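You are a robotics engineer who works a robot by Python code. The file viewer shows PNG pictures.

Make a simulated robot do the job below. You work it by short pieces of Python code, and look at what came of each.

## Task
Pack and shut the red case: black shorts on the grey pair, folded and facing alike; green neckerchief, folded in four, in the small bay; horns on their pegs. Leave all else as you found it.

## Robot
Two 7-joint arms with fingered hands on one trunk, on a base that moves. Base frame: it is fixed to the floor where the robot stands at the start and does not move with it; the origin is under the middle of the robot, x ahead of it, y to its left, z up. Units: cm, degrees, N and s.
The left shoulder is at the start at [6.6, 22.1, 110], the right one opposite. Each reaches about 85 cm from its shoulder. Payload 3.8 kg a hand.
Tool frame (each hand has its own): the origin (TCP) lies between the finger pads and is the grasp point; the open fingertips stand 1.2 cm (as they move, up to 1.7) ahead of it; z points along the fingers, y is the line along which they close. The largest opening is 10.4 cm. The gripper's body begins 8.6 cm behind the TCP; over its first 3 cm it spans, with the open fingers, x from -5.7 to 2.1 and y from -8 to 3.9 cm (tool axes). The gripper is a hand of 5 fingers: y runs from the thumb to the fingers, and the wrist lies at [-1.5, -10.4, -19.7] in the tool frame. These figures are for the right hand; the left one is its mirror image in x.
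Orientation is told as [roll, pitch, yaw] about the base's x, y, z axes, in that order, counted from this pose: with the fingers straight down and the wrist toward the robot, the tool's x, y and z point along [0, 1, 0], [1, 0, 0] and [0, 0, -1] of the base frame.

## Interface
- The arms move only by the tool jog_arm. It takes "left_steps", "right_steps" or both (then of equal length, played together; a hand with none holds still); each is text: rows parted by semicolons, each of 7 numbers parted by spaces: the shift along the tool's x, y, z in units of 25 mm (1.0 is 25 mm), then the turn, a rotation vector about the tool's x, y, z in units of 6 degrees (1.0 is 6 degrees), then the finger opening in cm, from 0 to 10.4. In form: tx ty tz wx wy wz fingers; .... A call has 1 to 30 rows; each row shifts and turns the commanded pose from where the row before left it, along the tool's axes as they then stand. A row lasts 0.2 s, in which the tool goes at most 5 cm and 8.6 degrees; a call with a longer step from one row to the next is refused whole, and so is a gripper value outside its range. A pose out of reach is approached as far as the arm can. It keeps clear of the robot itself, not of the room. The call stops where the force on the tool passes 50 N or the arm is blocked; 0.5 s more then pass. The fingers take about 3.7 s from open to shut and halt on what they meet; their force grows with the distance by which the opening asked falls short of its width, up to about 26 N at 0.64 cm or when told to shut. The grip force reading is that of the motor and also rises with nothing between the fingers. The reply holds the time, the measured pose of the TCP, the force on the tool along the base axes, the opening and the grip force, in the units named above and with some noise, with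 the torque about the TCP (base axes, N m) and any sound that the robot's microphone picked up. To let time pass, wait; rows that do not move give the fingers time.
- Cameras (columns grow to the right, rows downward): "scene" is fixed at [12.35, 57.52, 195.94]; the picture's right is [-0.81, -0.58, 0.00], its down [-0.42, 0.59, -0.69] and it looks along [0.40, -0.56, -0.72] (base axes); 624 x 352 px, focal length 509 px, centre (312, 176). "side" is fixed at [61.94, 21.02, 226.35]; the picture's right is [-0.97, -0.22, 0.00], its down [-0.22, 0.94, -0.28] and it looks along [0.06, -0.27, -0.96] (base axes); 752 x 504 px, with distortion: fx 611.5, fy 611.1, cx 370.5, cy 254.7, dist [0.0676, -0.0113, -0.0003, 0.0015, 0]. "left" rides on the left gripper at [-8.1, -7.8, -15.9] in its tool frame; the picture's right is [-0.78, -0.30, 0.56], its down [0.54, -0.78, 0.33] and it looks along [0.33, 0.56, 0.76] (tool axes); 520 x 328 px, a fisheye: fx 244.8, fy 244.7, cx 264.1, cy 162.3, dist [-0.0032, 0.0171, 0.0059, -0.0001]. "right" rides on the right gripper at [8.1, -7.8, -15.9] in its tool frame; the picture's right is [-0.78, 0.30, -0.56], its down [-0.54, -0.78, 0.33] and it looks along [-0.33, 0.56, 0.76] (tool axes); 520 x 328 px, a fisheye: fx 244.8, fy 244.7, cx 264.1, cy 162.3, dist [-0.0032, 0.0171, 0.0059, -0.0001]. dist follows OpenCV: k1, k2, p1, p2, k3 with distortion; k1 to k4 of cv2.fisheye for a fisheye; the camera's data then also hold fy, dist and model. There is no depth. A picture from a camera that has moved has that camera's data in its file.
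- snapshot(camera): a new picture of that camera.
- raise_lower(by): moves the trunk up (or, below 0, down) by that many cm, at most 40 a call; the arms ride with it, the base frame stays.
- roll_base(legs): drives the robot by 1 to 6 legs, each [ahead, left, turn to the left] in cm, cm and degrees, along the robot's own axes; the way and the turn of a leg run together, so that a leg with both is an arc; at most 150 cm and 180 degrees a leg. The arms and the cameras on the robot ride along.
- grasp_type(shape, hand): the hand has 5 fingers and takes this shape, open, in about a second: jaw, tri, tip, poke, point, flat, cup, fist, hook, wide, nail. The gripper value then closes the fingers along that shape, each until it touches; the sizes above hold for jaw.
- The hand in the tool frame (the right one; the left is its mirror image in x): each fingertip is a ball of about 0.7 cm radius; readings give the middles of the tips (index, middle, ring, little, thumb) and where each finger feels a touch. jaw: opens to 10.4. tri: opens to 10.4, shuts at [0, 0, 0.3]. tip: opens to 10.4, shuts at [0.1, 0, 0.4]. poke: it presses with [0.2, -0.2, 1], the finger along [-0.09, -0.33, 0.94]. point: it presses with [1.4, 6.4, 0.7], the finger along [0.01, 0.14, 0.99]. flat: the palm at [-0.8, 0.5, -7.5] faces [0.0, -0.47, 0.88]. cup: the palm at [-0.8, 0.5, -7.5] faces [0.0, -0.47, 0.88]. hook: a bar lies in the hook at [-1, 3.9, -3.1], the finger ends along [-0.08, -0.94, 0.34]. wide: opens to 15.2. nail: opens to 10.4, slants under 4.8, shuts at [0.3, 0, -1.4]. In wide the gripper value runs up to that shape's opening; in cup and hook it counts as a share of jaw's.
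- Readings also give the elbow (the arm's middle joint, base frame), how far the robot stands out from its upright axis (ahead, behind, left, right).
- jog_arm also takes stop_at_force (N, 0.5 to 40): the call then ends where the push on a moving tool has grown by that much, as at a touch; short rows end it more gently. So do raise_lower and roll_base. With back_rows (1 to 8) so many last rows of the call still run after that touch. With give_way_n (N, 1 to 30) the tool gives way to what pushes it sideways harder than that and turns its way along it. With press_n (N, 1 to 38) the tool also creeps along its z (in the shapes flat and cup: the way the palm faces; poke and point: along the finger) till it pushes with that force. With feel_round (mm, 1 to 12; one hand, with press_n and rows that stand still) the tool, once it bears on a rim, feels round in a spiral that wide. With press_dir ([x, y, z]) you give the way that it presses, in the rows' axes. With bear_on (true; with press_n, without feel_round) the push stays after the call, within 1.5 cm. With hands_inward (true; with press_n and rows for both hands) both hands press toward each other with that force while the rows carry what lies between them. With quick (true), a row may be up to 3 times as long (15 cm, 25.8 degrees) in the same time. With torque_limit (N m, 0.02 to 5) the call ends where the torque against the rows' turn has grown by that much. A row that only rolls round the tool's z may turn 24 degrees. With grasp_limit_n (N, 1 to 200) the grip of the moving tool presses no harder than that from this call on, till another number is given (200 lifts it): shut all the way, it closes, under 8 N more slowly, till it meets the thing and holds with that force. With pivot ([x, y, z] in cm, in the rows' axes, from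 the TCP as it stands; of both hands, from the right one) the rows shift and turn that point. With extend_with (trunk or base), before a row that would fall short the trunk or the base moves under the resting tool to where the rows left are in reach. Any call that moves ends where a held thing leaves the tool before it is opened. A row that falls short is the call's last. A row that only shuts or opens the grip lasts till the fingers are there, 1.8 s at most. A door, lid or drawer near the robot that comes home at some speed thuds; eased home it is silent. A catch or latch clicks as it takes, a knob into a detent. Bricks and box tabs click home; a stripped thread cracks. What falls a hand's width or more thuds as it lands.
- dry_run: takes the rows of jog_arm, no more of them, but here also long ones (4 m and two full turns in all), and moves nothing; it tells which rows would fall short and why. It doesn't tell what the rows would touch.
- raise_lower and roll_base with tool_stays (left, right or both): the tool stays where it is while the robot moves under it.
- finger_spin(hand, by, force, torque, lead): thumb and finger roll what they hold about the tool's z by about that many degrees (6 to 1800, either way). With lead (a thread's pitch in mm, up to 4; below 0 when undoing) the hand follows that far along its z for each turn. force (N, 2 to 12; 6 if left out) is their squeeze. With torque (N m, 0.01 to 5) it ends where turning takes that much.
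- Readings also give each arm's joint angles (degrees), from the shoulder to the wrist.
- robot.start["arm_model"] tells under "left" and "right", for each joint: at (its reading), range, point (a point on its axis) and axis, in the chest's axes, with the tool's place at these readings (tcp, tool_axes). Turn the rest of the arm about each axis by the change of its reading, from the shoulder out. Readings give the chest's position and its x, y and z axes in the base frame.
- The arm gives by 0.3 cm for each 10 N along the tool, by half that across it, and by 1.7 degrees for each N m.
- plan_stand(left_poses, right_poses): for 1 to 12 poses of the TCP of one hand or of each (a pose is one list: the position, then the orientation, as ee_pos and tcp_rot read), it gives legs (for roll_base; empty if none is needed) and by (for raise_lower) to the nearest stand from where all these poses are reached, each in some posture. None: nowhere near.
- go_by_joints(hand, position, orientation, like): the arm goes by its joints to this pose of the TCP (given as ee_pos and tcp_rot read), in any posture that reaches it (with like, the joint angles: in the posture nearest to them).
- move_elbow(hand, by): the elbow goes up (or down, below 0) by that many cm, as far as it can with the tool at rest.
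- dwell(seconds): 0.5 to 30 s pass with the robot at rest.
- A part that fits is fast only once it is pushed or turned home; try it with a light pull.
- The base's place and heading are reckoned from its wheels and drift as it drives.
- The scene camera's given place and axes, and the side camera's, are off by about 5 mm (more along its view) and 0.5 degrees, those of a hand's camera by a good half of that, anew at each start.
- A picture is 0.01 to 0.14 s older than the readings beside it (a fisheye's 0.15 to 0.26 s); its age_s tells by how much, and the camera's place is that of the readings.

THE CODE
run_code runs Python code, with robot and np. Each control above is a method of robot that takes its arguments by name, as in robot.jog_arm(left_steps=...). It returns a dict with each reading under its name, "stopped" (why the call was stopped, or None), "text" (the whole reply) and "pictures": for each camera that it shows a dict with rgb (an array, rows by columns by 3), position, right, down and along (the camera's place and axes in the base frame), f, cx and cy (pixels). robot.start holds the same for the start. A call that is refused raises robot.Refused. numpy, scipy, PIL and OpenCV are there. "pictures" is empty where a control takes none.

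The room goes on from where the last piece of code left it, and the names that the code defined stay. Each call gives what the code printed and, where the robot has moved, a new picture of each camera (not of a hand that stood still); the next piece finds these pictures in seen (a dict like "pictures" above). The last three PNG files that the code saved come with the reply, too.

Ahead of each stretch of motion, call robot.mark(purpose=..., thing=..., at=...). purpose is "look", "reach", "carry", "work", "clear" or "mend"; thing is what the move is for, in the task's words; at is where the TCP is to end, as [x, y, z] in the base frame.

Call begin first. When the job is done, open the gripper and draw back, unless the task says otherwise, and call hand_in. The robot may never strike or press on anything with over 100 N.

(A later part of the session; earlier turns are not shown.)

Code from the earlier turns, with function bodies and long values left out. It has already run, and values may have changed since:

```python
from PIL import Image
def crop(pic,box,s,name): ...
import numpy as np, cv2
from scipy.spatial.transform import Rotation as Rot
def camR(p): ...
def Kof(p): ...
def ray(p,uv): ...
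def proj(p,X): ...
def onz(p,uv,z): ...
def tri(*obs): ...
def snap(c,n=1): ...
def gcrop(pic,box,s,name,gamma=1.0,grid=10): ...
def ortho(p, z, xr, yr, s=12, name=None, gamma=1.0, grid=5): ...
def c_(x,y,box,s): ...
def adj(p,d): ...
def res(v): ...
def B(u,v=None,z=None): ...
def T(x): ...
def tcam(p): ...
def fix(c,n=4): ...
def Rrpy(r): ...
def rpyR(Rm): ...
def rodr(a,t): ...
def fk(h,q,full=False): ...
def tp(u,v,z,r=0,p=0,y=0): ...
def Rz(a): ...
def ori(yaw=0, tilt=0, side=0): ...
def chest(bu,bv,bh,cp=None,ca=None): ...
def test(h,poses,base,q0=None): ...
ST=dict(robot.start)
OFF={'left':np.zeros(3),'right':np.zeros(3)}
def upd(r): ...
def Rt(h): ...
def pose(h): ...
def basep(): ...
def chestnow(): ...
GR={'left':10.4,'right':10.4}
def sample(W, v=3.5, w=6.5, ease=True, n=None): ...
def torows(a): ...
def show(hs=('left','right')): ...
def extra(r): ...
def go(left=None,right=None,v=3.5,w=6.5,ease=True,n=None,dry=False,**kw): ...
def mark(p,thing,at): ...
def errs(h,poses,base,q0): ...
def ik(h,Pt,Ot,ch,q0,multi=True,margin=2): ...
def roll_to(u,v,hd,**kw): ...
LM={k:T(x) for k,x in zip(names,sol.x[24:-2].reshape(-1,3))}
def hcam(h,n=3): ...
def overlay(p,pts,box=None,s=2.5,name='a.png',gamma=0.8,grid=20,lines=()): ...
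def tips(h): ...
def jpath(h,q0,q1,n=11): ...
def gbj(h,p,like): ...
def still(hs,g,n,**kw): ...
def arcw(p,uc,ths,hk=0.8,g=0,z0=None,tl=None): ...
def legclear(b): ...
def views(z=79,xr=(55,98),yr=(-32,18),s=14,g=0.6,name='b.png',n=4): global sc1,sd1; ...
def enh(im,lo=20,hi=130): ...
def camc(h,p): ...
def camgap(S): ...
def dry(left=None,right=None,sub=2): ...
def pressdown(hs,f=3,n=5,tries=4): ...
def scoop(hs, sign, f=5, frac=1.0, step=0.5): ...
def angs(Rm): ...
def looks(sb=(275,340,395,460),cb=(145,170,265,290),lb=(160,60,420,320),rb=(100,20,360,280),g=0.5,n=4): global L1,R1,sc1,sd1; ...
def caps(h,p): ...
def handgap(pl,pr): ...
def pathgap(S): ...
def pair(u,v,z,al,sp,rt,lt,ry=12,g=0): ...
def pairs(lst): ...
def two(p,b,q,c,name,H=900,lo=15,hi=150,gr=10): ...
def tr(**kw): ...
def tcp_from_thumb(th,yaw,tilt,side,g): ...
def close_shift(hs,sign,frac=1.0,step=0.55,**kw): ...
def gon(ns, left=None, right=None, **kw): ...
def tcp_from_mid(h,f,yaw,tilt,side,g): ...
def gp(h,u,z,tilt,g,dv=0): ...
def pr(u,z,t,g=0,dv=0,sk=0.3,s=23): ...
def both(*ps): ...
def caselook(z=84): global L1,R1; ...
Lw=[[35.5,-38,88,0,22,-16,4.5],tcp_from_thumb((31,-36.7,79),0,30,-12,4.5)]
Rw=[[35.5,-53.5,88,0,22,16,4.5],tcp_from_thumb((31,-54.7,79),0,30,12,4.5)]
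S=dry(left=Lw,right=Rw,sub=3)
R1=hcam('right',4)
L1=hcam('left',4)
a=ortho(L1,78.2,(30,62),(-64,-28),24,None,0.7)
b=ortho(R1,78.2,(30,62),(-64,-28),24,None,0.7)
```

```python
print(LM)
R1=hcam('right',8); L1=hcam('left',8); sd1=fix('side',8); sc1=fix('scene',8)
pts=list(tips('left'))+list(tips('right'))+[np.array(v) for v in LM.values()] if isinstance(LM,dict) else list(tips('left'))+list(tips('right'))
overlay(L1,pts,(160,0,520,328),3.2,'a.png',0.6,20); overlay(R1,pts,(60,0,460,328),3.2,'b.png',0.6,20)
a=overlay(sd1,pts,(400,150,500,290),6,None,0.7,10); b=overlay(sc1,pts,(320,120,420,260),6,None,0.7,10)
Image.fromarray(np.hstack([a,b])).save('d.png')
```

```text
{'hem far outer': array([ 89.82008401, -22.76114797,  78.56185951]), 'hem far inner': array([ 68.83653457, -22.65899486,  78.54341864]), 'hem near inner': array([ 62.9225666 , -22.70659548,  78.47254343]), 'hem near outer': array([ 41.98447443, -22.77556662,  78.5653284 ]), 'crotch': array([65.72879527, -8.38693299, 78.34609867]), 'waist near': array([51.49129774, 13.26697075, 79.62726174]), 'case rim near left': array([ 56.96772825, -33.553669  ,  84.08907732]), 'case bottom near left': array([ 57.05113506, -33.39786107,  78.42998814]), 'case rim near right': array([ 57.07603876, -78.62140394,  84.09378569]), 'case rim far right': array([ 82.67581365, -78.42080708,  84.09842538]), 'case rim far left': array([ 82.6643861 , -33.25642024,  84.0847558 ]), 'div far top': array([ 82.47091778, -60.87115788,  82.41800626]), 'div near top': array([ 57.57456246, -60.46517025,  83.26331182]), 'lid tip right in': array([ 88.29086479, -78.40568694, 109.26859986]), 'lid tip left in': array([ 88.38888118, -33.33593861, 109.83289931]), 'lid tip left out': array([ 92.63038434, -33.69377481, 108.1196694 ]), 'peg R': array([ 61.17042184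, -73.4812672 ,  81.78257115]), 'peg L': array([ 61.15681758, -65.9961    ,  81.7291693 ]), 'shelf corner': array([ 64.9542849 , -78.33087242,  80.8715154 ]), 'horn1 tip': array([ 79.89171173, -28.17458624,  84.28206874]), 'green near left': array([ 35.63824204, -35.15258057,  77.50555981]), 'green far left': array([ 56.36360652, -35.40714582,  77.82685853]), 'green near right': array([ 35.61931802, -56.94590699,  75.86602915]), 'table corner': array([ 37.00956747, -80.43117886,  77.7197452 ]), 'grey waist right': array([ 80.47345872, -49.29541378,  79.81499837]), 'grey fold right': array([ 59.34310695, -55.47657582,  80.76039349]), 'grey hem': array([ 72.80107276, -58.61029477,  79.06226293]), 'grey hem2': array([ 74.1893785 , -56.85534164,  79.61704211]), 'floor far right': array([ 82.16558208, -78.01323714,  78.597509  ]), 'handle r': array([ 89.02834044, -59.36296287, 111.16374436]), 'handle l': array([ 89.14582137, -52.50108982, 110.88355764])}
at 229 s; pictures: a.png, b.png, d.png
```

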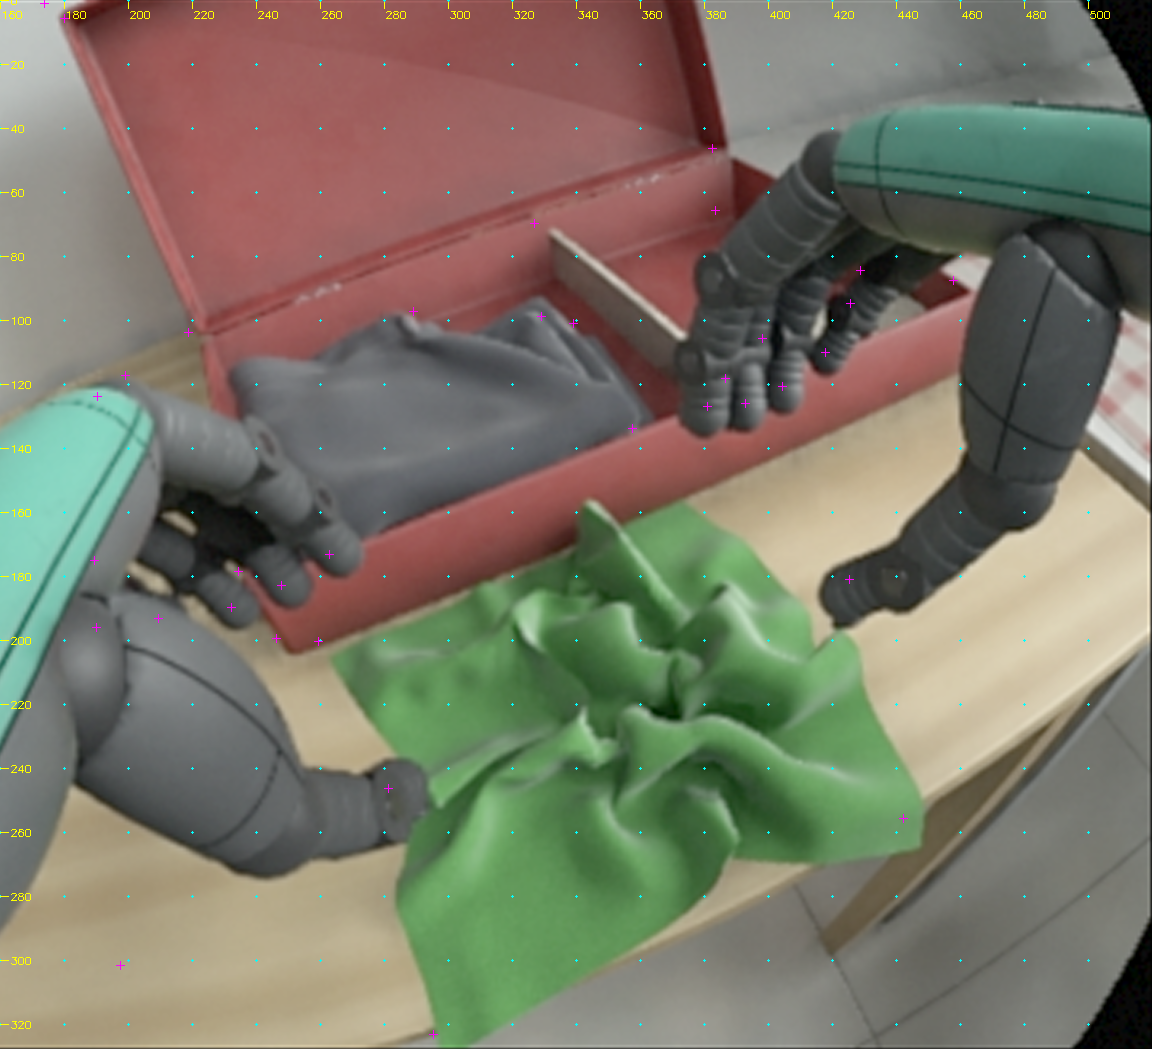

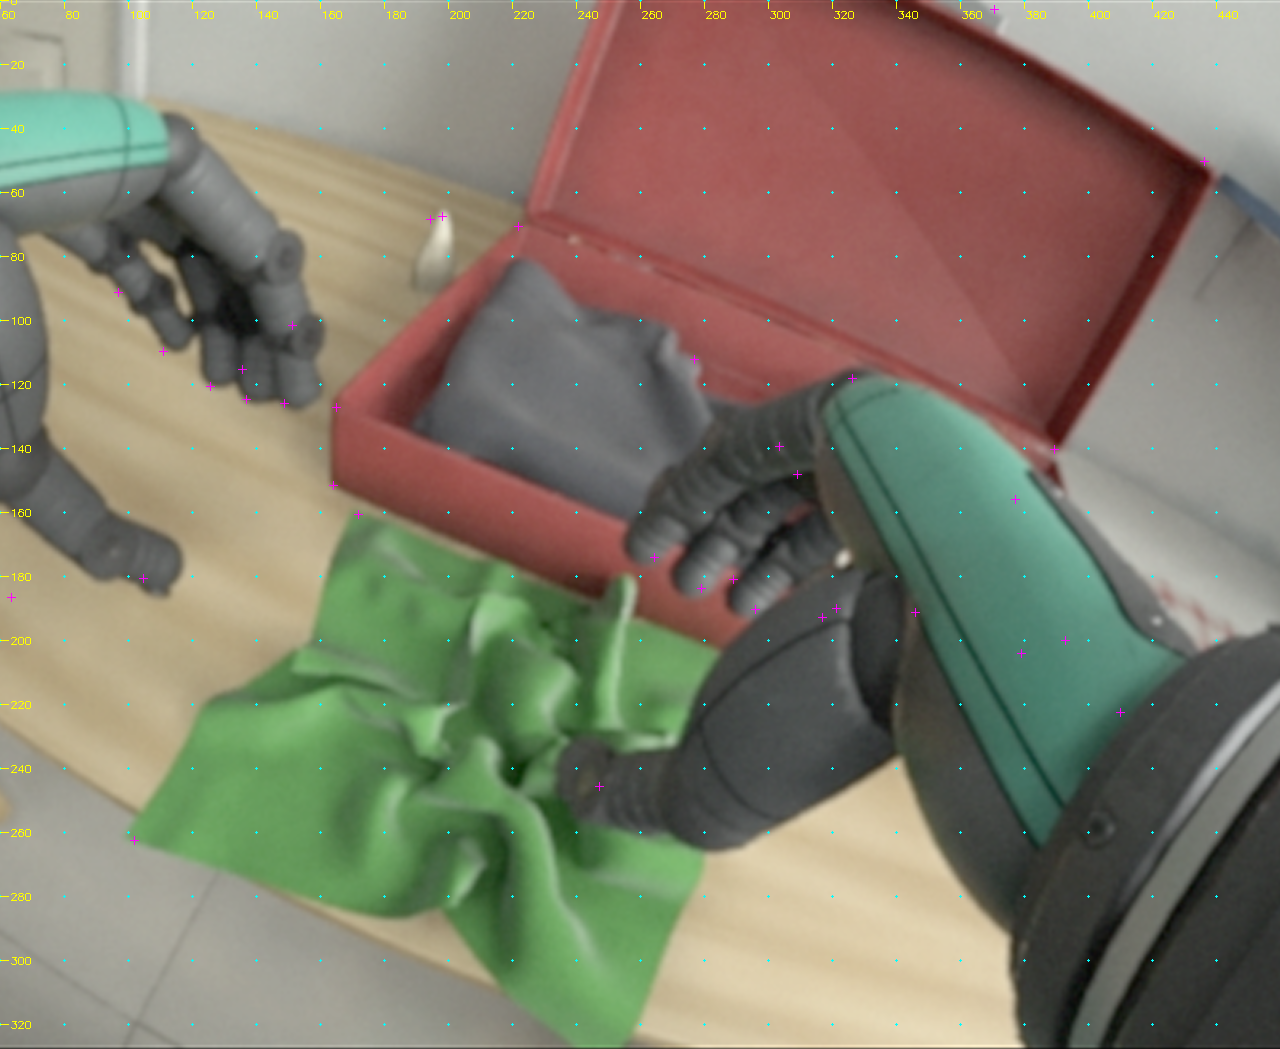

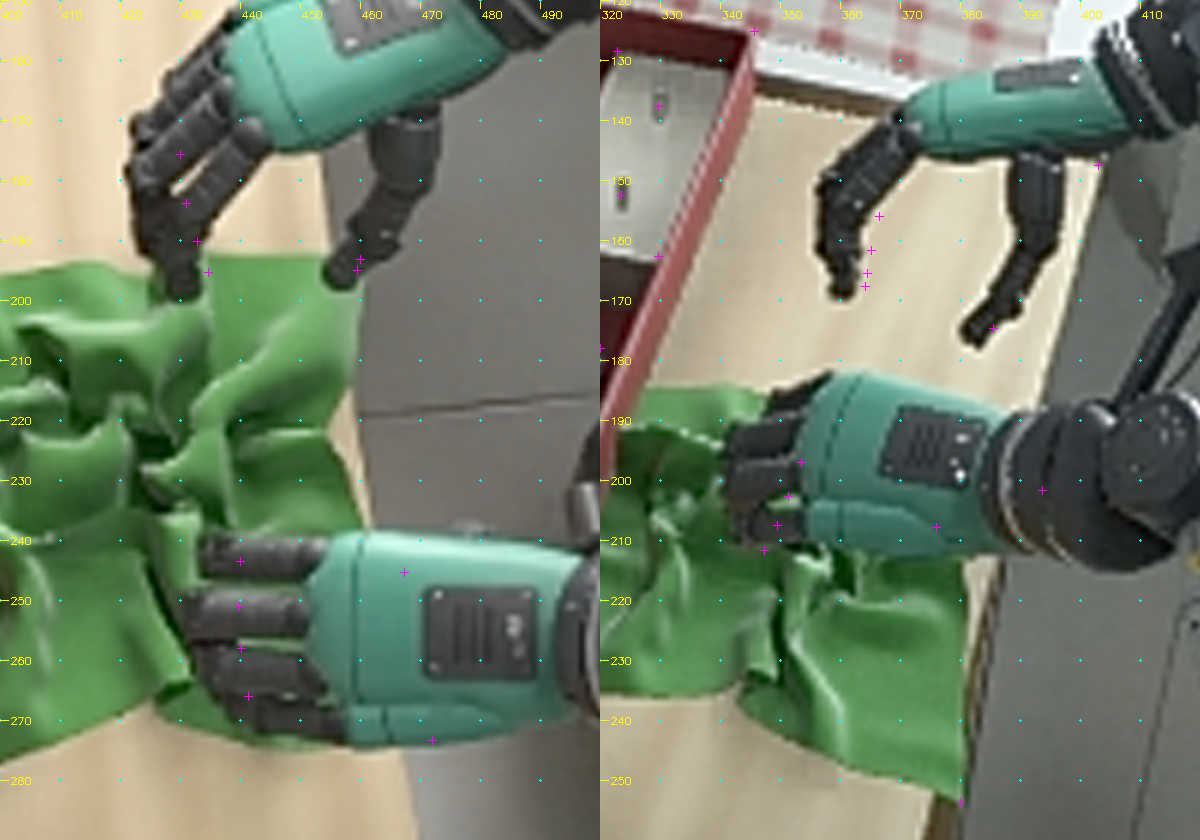

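```python
from scipy.optimize import least_squares
oL=[('case rim far left',(222.5,105)),('case rim far right',(387,48)),('div far top',(332.5,72)),('case bottom near left',(251,204)),('green far left',(263,205))]
oR=[('case rim near left',(164,125)),('case bottom near left',(164,150.5)),('green far left',(170.5,160)),('green near left',(101,262.5)),('case rim far left',(223.5,69.5)),('lid tip right in',(438,54)),('case rim far right',(390,141)),('horn1 tip',(198.5,65.5))]
tL=[('left',0,(266,173)),('left',1,(249.5,183)),('left',2,(234,189)),('right',0,(379.5,129)),('right',1,(393,128)),('right',2,(405.5,123)),('right',3,(418.5,111))]
tR=[('right',0,(262,170)),('right',1,(276,180)),('right',2,(294,187)),('left',0,(153,121)),('left',1,(141,120)),('left',2,(128,114)),('left',3,(115,103))]
def camadj(p,rv,dp):
    q=dict(p); A=np.array([p['right'],p['down'],p['along']]).T; A2=A@Rot.from_rotvec(np.radians(rv)).as_matrix()
    q['right'],q['down'],q['along']=A2.T; q['position']=p['position']+dp; return q
tp={h:tips(h) for h in ('left','right')}
def res(x):
    o={'left':x[0:3],'right':x[3:6]}; cl=camadj(L1,x[6:9],o['left']+x[13:16]); cr=camadj(R1,x[9:12],o['right']+x[16:19]); e=[]
    tt=lambda h,i: tp[h][i]+o[h]+Rt(h)[:,2]*x[12]
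    for c,ob,tb in ((cl,oL,tL),(cr,oR,tR)):
        for n,uv in ob: e+=list(proj(c,LM[n])-uv)
        for h,i,uv in tb: e+=list((proj(c,tt(h,i))-uv)*0.7)
    e+=list((proj(sd1,tt('right',0))-(429.5,196))*2)+list((proj(sc1,tt('right',0))-(360.5,167))*2)
    e+=list((proj(sd1,tt('right',4))-(456.5,195))*1)+list((proj(sc1,tt('right',4))-(382.5,175))*1)
    return np.r_[e,x[13:19]/0.2,x[6:12]/1.0,x[12]/0.3]
s=least_squares(res,np.zeros(19)); print(s.x.round(2)); print(res(s.x).round(1))
```

```text
[ 0.96  0.14  0.51  0.98  0.16  0.39 -0.33 -0.48 -0.29 -1.05  0.03 -1.05
  0.24  0.01 -0.11 -0.06 -0.27  0.01  0.17]
[-0.2  0.7  0.5  0.1 -1.  -0.3 -0.5 -0.1  0.6 -0.2 -0.7 -0.2  0.4 -0.5
  0.5  0.1  1.2 -0.  -0.1 -0.  -0.5 -0.2 -0.2  0.8  0.1  1.7 -0.9  0.3
  0.3 -0.  -0.9 -0.4 -0.9 -0.7  1.5 -1.1 -0.3  1.2  0.3 -0.2  0.7 -0.3
  0.8 -0.3 -0.2 -0.6 -0.5 -0.3 -0.4 -0.6  0.8  0.7 -0.1  0.8  2.1  1.1
 -0.1  0.2 -0.6 -0.7 -0.6 -0.8  0.1 -0.5 -0.3 -1.4  0.1  0.8 -0.3 -0.5
 -0.3 -1.   0.  -1.1  0.8]
at 229 s; pictures: none, as the robot has not moved
```

```python
for h in OFF: OFF[h]=np.array(OFF[h])+[0.97,0.15,0]
CA={'left':s.x[6:9].copy(),'right':s.x[9:12].copy()}
CP={'left':Rt('left').T@s.x[13:16],'right':Rt('right').T@s.x[16:19]}
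def hcam(h,n=3):
    p=tcam(snap(h,n)); return camadj(p,CA[h],OFF[h]+Rt(h)@CP[h])
R1=hcam('right',6); L1=hcam('left',6)
print('right corner',tr(L=(447,264.5),R=(252,335)),tr(L=(447,264.5),sd=(458,197)),tr(L=(447,264.5),sc=(388,197)))
print('left corner',onz(R1,(101,262.5),77.5),onz(R1,(101,262.5),78))
a=ortho(L1,77.95,(30,62),(-64,-28),24,None,0.7); b=ortho(R1,77.95,(30,62),(-64,-28),24,None,0.7); Image.fromarray(np.hstack([a,b])).save('a.png')
Lw=[[38.5,-37.6,87,0,24,-16,4.5],tcp_from_thumb((32.5,-36.7,78.5),0,30,-12,4.5)]
Rw=[[38.5,-53.2,87,0,24,16,4.5],tcp_from_thumb((32.5,-54.7,78.5),0,30,12,4.5)]
S=dry(left=Lw,right=Rw,sub=3); print(pathgap(S))
```

```text
right corner (array([ 35.52, -57.82,  73.4 ]), [0.04, 0.04]) (array([ 35.59, -57.5 ,  73.6 ]), [0.21, 0.21]) (array([ 36.24, -55.49,  78.61]), [1.32, 1.32])
left corner [ 35.58205432 -35.46625678  77.5       ] [ 35.50776008 -35.67983259  78.        ]
6 rows: every row is in reach
(4.4, 'cam', 'cam')
at 229 s; pictures: scene, side, a.png
```

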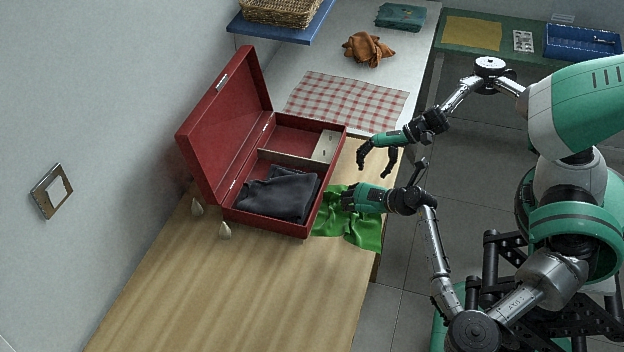

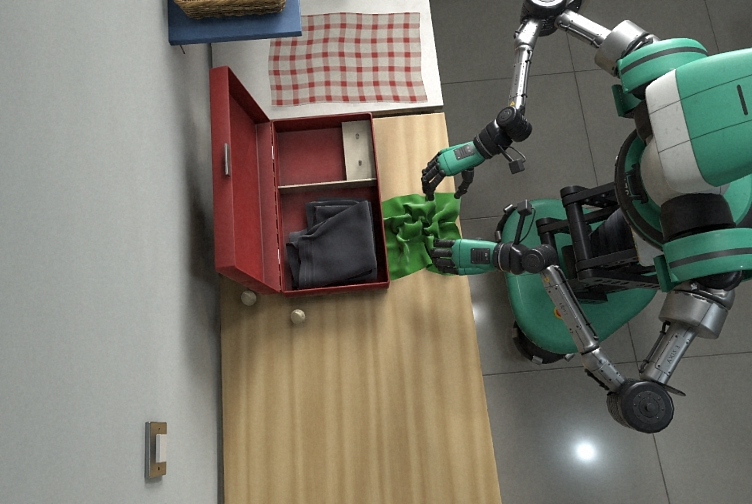

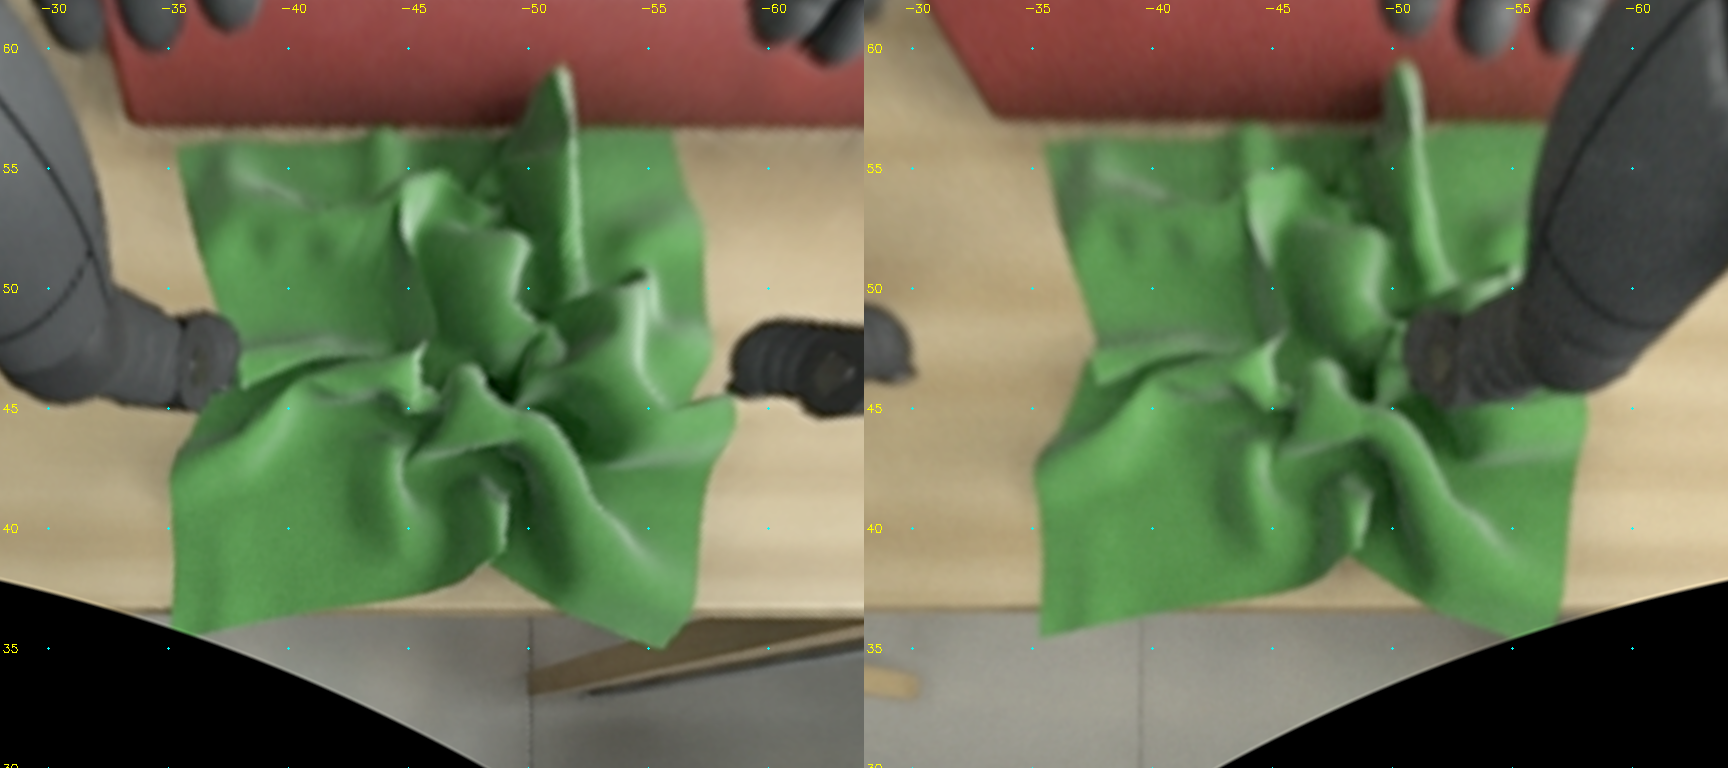

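```python
Rw=[[38.5,-53.6,87,0,24,16,4.5],tcp_from_thumb((32.2,-55.3,78.5),0,30,12,4.5)]
r=go(left=Lw,right=Rw,v=3,w=6)
R1=hcam('right',6); L1=hcam('left',6)
edge=[(np.array([37,-25,77.95]),np.array([37,-65,77.95]))]
a=overlay(L1,[],(200,100,480,328),3.3,None,0.7,20,edge); b=overlay(R1,[],(40,100,320,328),3.3,None,0.7,20,edge)
Image.fromarray(np.hstack([a,b])).save('a.png')
```

```text
| left joints allow a turn about the tool's z of: [90.0, -100.0]
   | right joints allow a turn about the tool's z of: [100.0, -80.0]
t 231.1 stopped None base [-10.4 -46.5  -0.2]
  left [34.85, -36.67, 80.32, 0.2, 29.9, -12.0] w 4.5 gf 0.0 F [0.3, 0.1, 0.8] q [61.0, 58.0, -94.0, 138.0, -22.0, -71.0, 103.0]
  right [34.61, -55.31, 80.23, 0.1, 30.1, 12.0] w 4.53 gf 0.0 F [0.1, -0.1, 0.1] q [61.0, 63.0, -93.0, 140.0, -22.0, -69.0, 103.0]
at 231 s; pictures: scene, right, left, side, a.png
```

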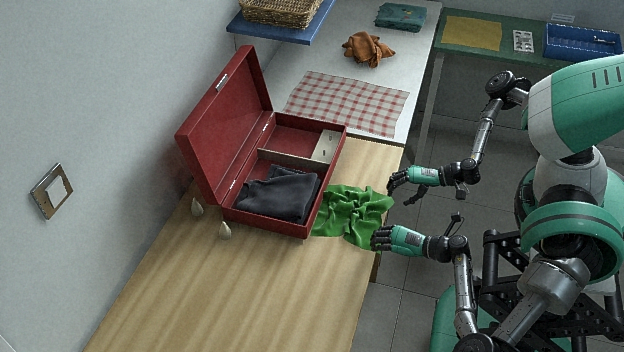

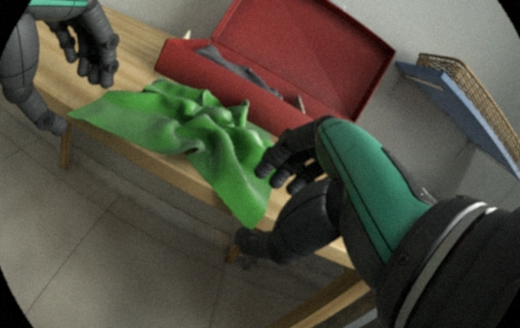

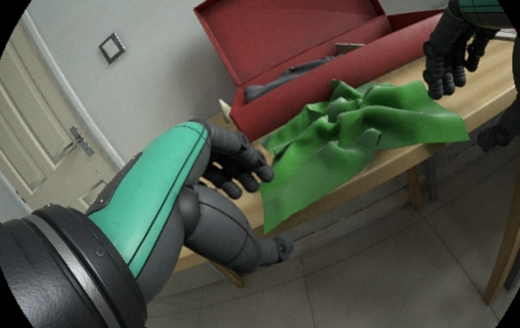

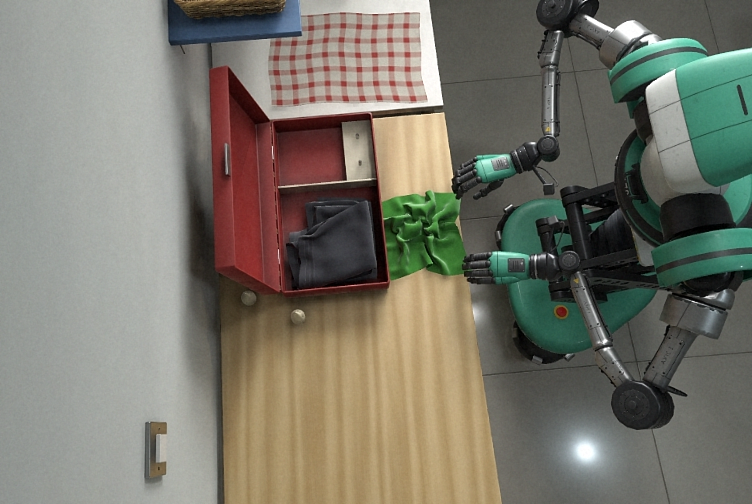

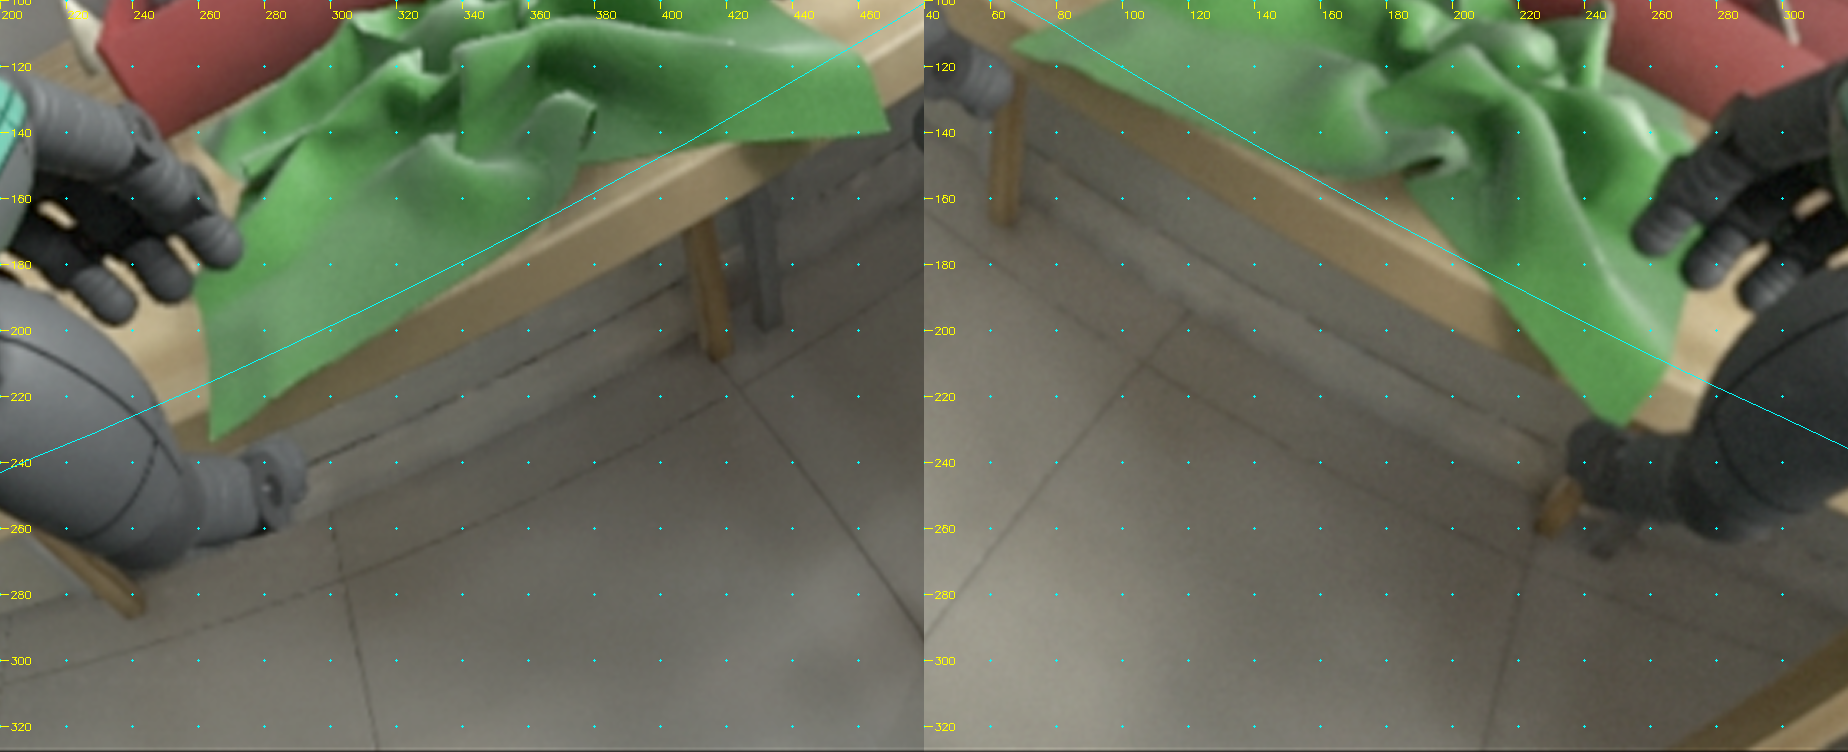

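```python
print('left corner',tr(L=(263.5,233.5),R=(67,114)))
print('right corner',tr(L=(469.5,139.5),R=(251,230)))
print('right side at edge',tr(L=(459,116),R=(268,205)))
print('valley',tr(L=(375,151),R=(186,156)))
for z in (77.5,77.95,78.3):
    print(z,onz(L1,(254,224),z),onz(L1,(400,152),z),onz(R1,(200,180),z),onz(R1,(270,217),z))
```

```text
left corner (array([ 36.18, -34.54,  76.87]), [0.16, 0.16])
right corner (array([ 35.31, -56.45,  76.12]), [0.18, 0.18])
right side at edge (array([ 37.21, -56.92,  78.01]), [0.37, 0.37])
valley (array([ 39.71, -47.66,  77.22]), [0.17, 0.17])
77.5 [ 37.01931488 -33.96310369  77.5       ] [ 37.0103628  -49.21281944  77.5       ] [ 37.16257489 -50.14777126  77.5       ] [ 36.9082836  -57.70310063  77.5       ]
77.95 [ 36.4491423  -34.21133429  77.95      ] [ 36.44048212 -48.96381394  77.95      ] [ 36.56956649 -50.16379853  77.95      ] [ 36.32349829 -57.47480878  77.95      ]
78.3 [ 36.00567475 -34.40440253  78.3       ] [ 35.99724159 -48.77014299  78.3       ] [ 36.10833772 -50.17626418  78.3       ] [ 35.86866527 -57.29724845  78.3       ]
at 231 s; pictures: none, as the robot has not moved
```

```python
mark('reach','green neckerchief',(36.8,-46,78))
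Lw=[tcp_from_thumb((33.3,-37.0,76.0),0,40,-10,5.2),tcp_from_thumb((35.5,-37.0,75.3),0,42,-10,5.2),tcp_from_thumb((35.7,-37.0,76.9),0,33,-10,2.0)]
Rw=[tcp_from_thumb((33.0,-54.9,75.3),0,44,10,5.8),tcp_from_thumb((35.6,-54.9,74.4),0,46,10,5.8),tcp_from_thumb((35.8,-54.9,77.2),0,36,10,2.0)]
S=dry(left=Lw,right=Rw,sub=3); print(pathgap(S))
r=gon([4,3,8],left=Lw,right=Rw,stop_at_force=4)
def closeup(lb=(200,130,340,260),rb=(190,130,330,260),lb2=(400,40,520,170),rb2=(10,40,130,170)):
    global L1,R1
    R1=hcam('right',5); L1=hcam('left',5)
    two(L1,lb,R1,rb,'a.png',H=700,lo=10,hi=190,gr=20); two(R1,rb2,L1,lb2,'b.png',H=700,lo=10,hi=190,gr=20)
closeup(); print(tips('left').round(1),tips('right').round(1))
```

```text
9 rows: every row is in reach
(3.2, 'cam', 'cam')
   | left_touch: [-, -, -, -, [0.1, -1.07, 0.62]]
   | right_touch: [-, -, -, -, [-0.2, -1.19, 0.63]]
   | left joints allow a turn about the tool's z of: [110.0, -120.0]
   | right joints allow a turn about the tool's z of: [130.0, -100.0]
   | stopped in row 14 (left hand): the force on the tool changed by as much as was asked; the commanded pose now lies on the row's line, as far along as the tool got
t 235.1 stopped stopped in row 14 (left hand): the force on the tool changed by as much as was asked; the commanded pose now lies on the row's line, as far along as the tool got base [-10.4 -46.5  -0.2]
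  left [37.44, -36.92, 77.76, -0.3, 37.3, -9.9] w 2.76 gf 5.0 F [-1.7, 0.3, -0.1] q [58.0, 54.0, -96.0, 129.0, -34.0, -71.0, 107.0]
  right [37.56, -54.91, 77.6, 0.3, 40.9, 9.7] w 2.82 gf 18.8 F [-6.9, -1.1, 0.1] q [57.0, 56.0, -96.0, 129.0, -40.0, -71.0, 110.0]
[[ 39.  -37.6  78.6]
 [ 39.5 -36.   78.7]
 [ 39.3 -34.2  78.7]
 [ 39.  -32.5  79.5]
 [ 36.2 -37.   76.6]] [[ 38.7 -54.3  78.4]
 [ 39.4 -55.8  78.6]
 [ 39.3 -57.7  78.5]
 [ 38.8 -59.4  79.2]
 [ 36.5 -54.8  76.5]]
at 235 s; pictures: scene, right, left, side, a.png, b.png
```

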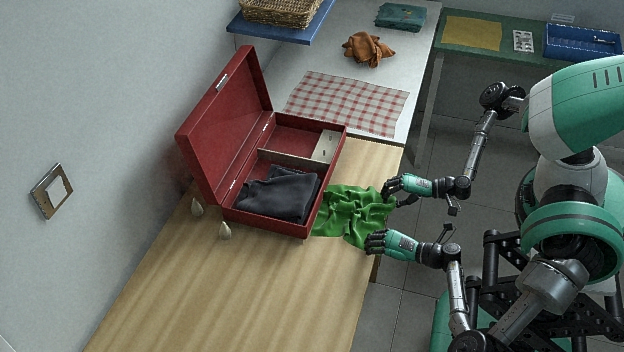

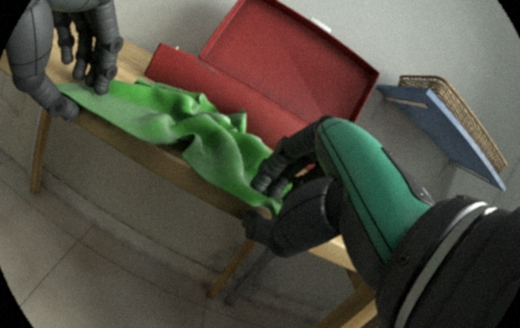

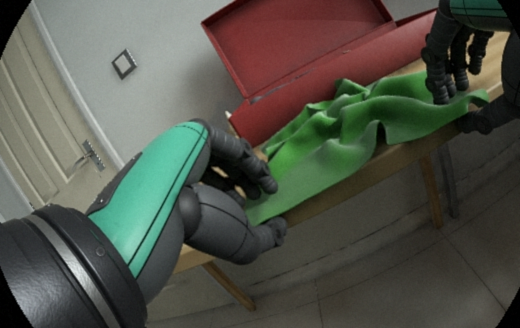

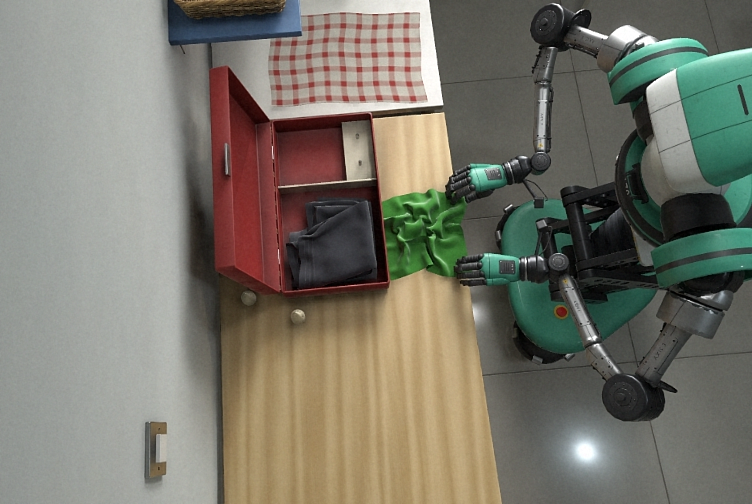

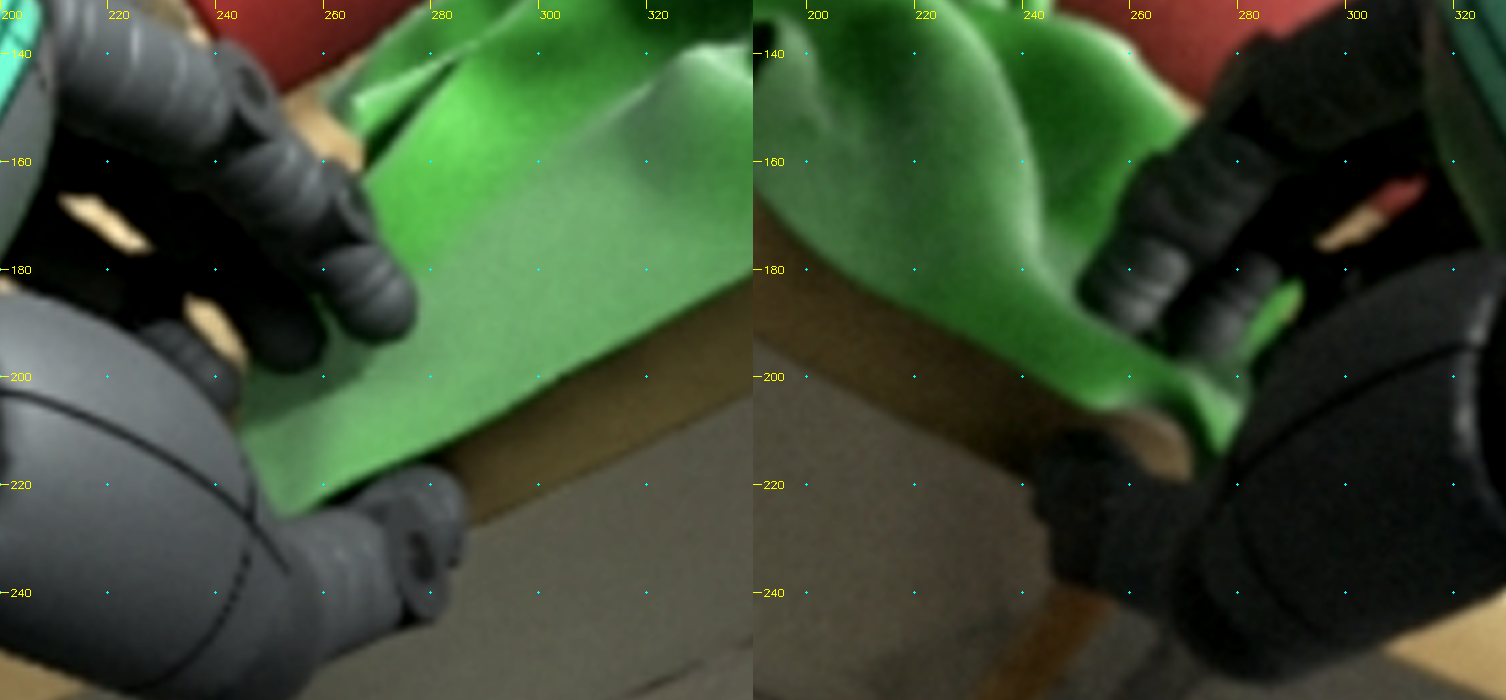

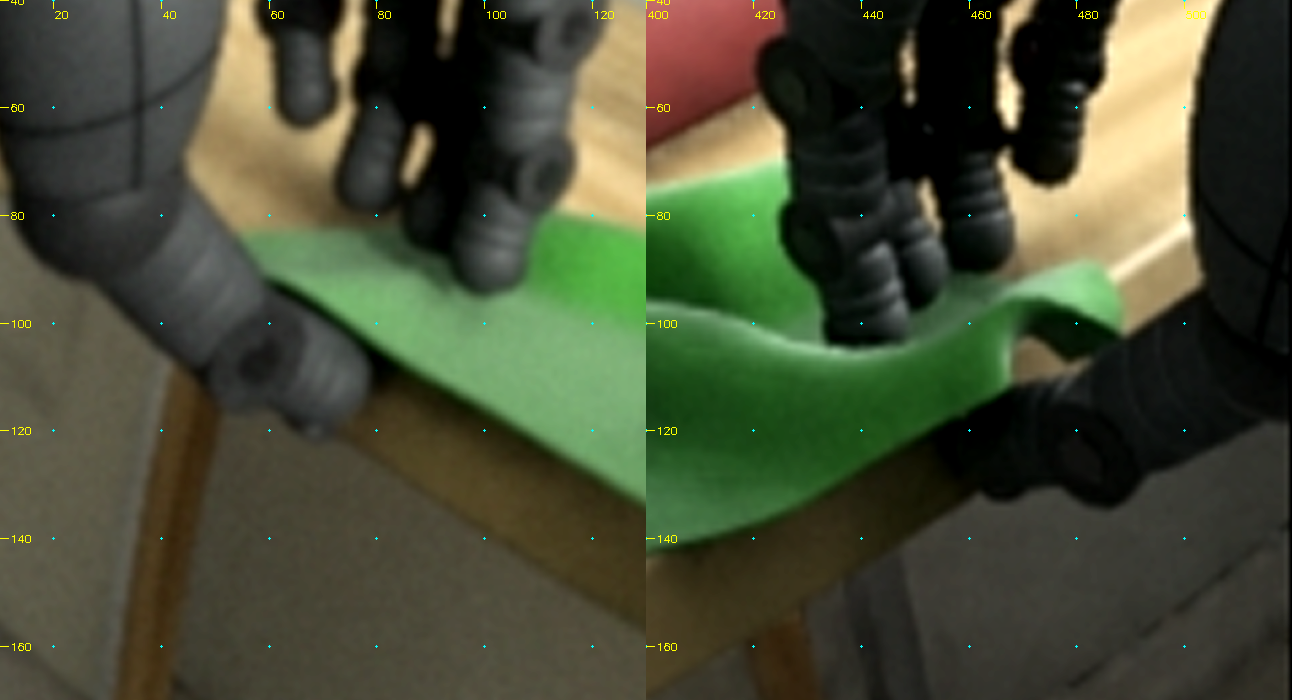

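```python
mark('work','green neckerchief',(36.3,-46,77.9))
GR['left']=GR['right']=2.8
Lw=[tcp_from_mid('left',(38.9,-36.0,78.3),0,35,-8,2.8)]; Rw=[tcp_from_mid('right',(38.8,-55.8,78.3),0,36,8,2.8)]
r=gon([3],left=Lw,right=Rw)
r=still(('left','right'),2.8,5,press_n=2.5,press_dir=[0,-0.58,0.81])
print(tips('left').round(1),tips('right').round(1))
closeup()
```

```text
| right_touch: [-, -, [-3.24, 1.37, 0.9], -, -]
   | left joints allow a turn about the tool's z of: [100.0, -110.0]
   | right joints allow a turn about the tool's z of: [120.0, -100.0]
t 236.4 stopped None base [-10.4 -46.5  -0.2]
  left [36.94, -37.02, 77.67, 0.1, 34.5, -8.2] w 2.94 gf 0.1 F [0.5, 0.3, 1.3] q [58.0, 52.0, -95.0, 130.0, -30.0, -74.0, 104.0]
  right [36.96, -54.81, 77.93, 0.0, 36.1, 7.8] w 1.83 gf 0.8 F [1.3, -0.4, 7.2] q [58.0, 56.0, -94.0, 132.0, -32.0, -73.0, 104.0]
   | left joints allow a turn about the tool's z of: [100.0, -110.0]
   | right joints allow a turn about the tool's z of: [110.0, -100.0]
t 238.0 stopped None base [-10.4 -46.5  -0.2]
  left [36.9, -37.02, 77.7, 0.0, 34.7, -8.1] w 2.88 gf 0.1 F [0.5, 0.0, 2.8] q [58.0, 52.0, -95.0, 130.0, -30.0, -74.0, 104.0]
  right [36.93, -54.82, 78.09, 0.0, 35.9, 7.9] w 1.26 gf 0.7 F [1.1, 0.1, 3.8] q [58.0, 56.0, -94.0, 132.0, -31.0, -73.0, 104.0]
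[[ 38.8 -37.7  78.6]
 [ 38.9 -36.   78.5]
 [ 38.8 -34.3  78.6]
 [ 38.5 -32.7  79.6]
 [ 35.3 -37.   76.2]] [[ 38.2 -54.2  78.6]
 [ 38.8 -56.   78.5]
 [ 38.3 -57.6  78.6]
 [ 37.4 -59.1  79.2]
 [ 35.9 -54.8  77. ]]
at 238 s; pictures: scene, right, left, side, a.png, b.png
```

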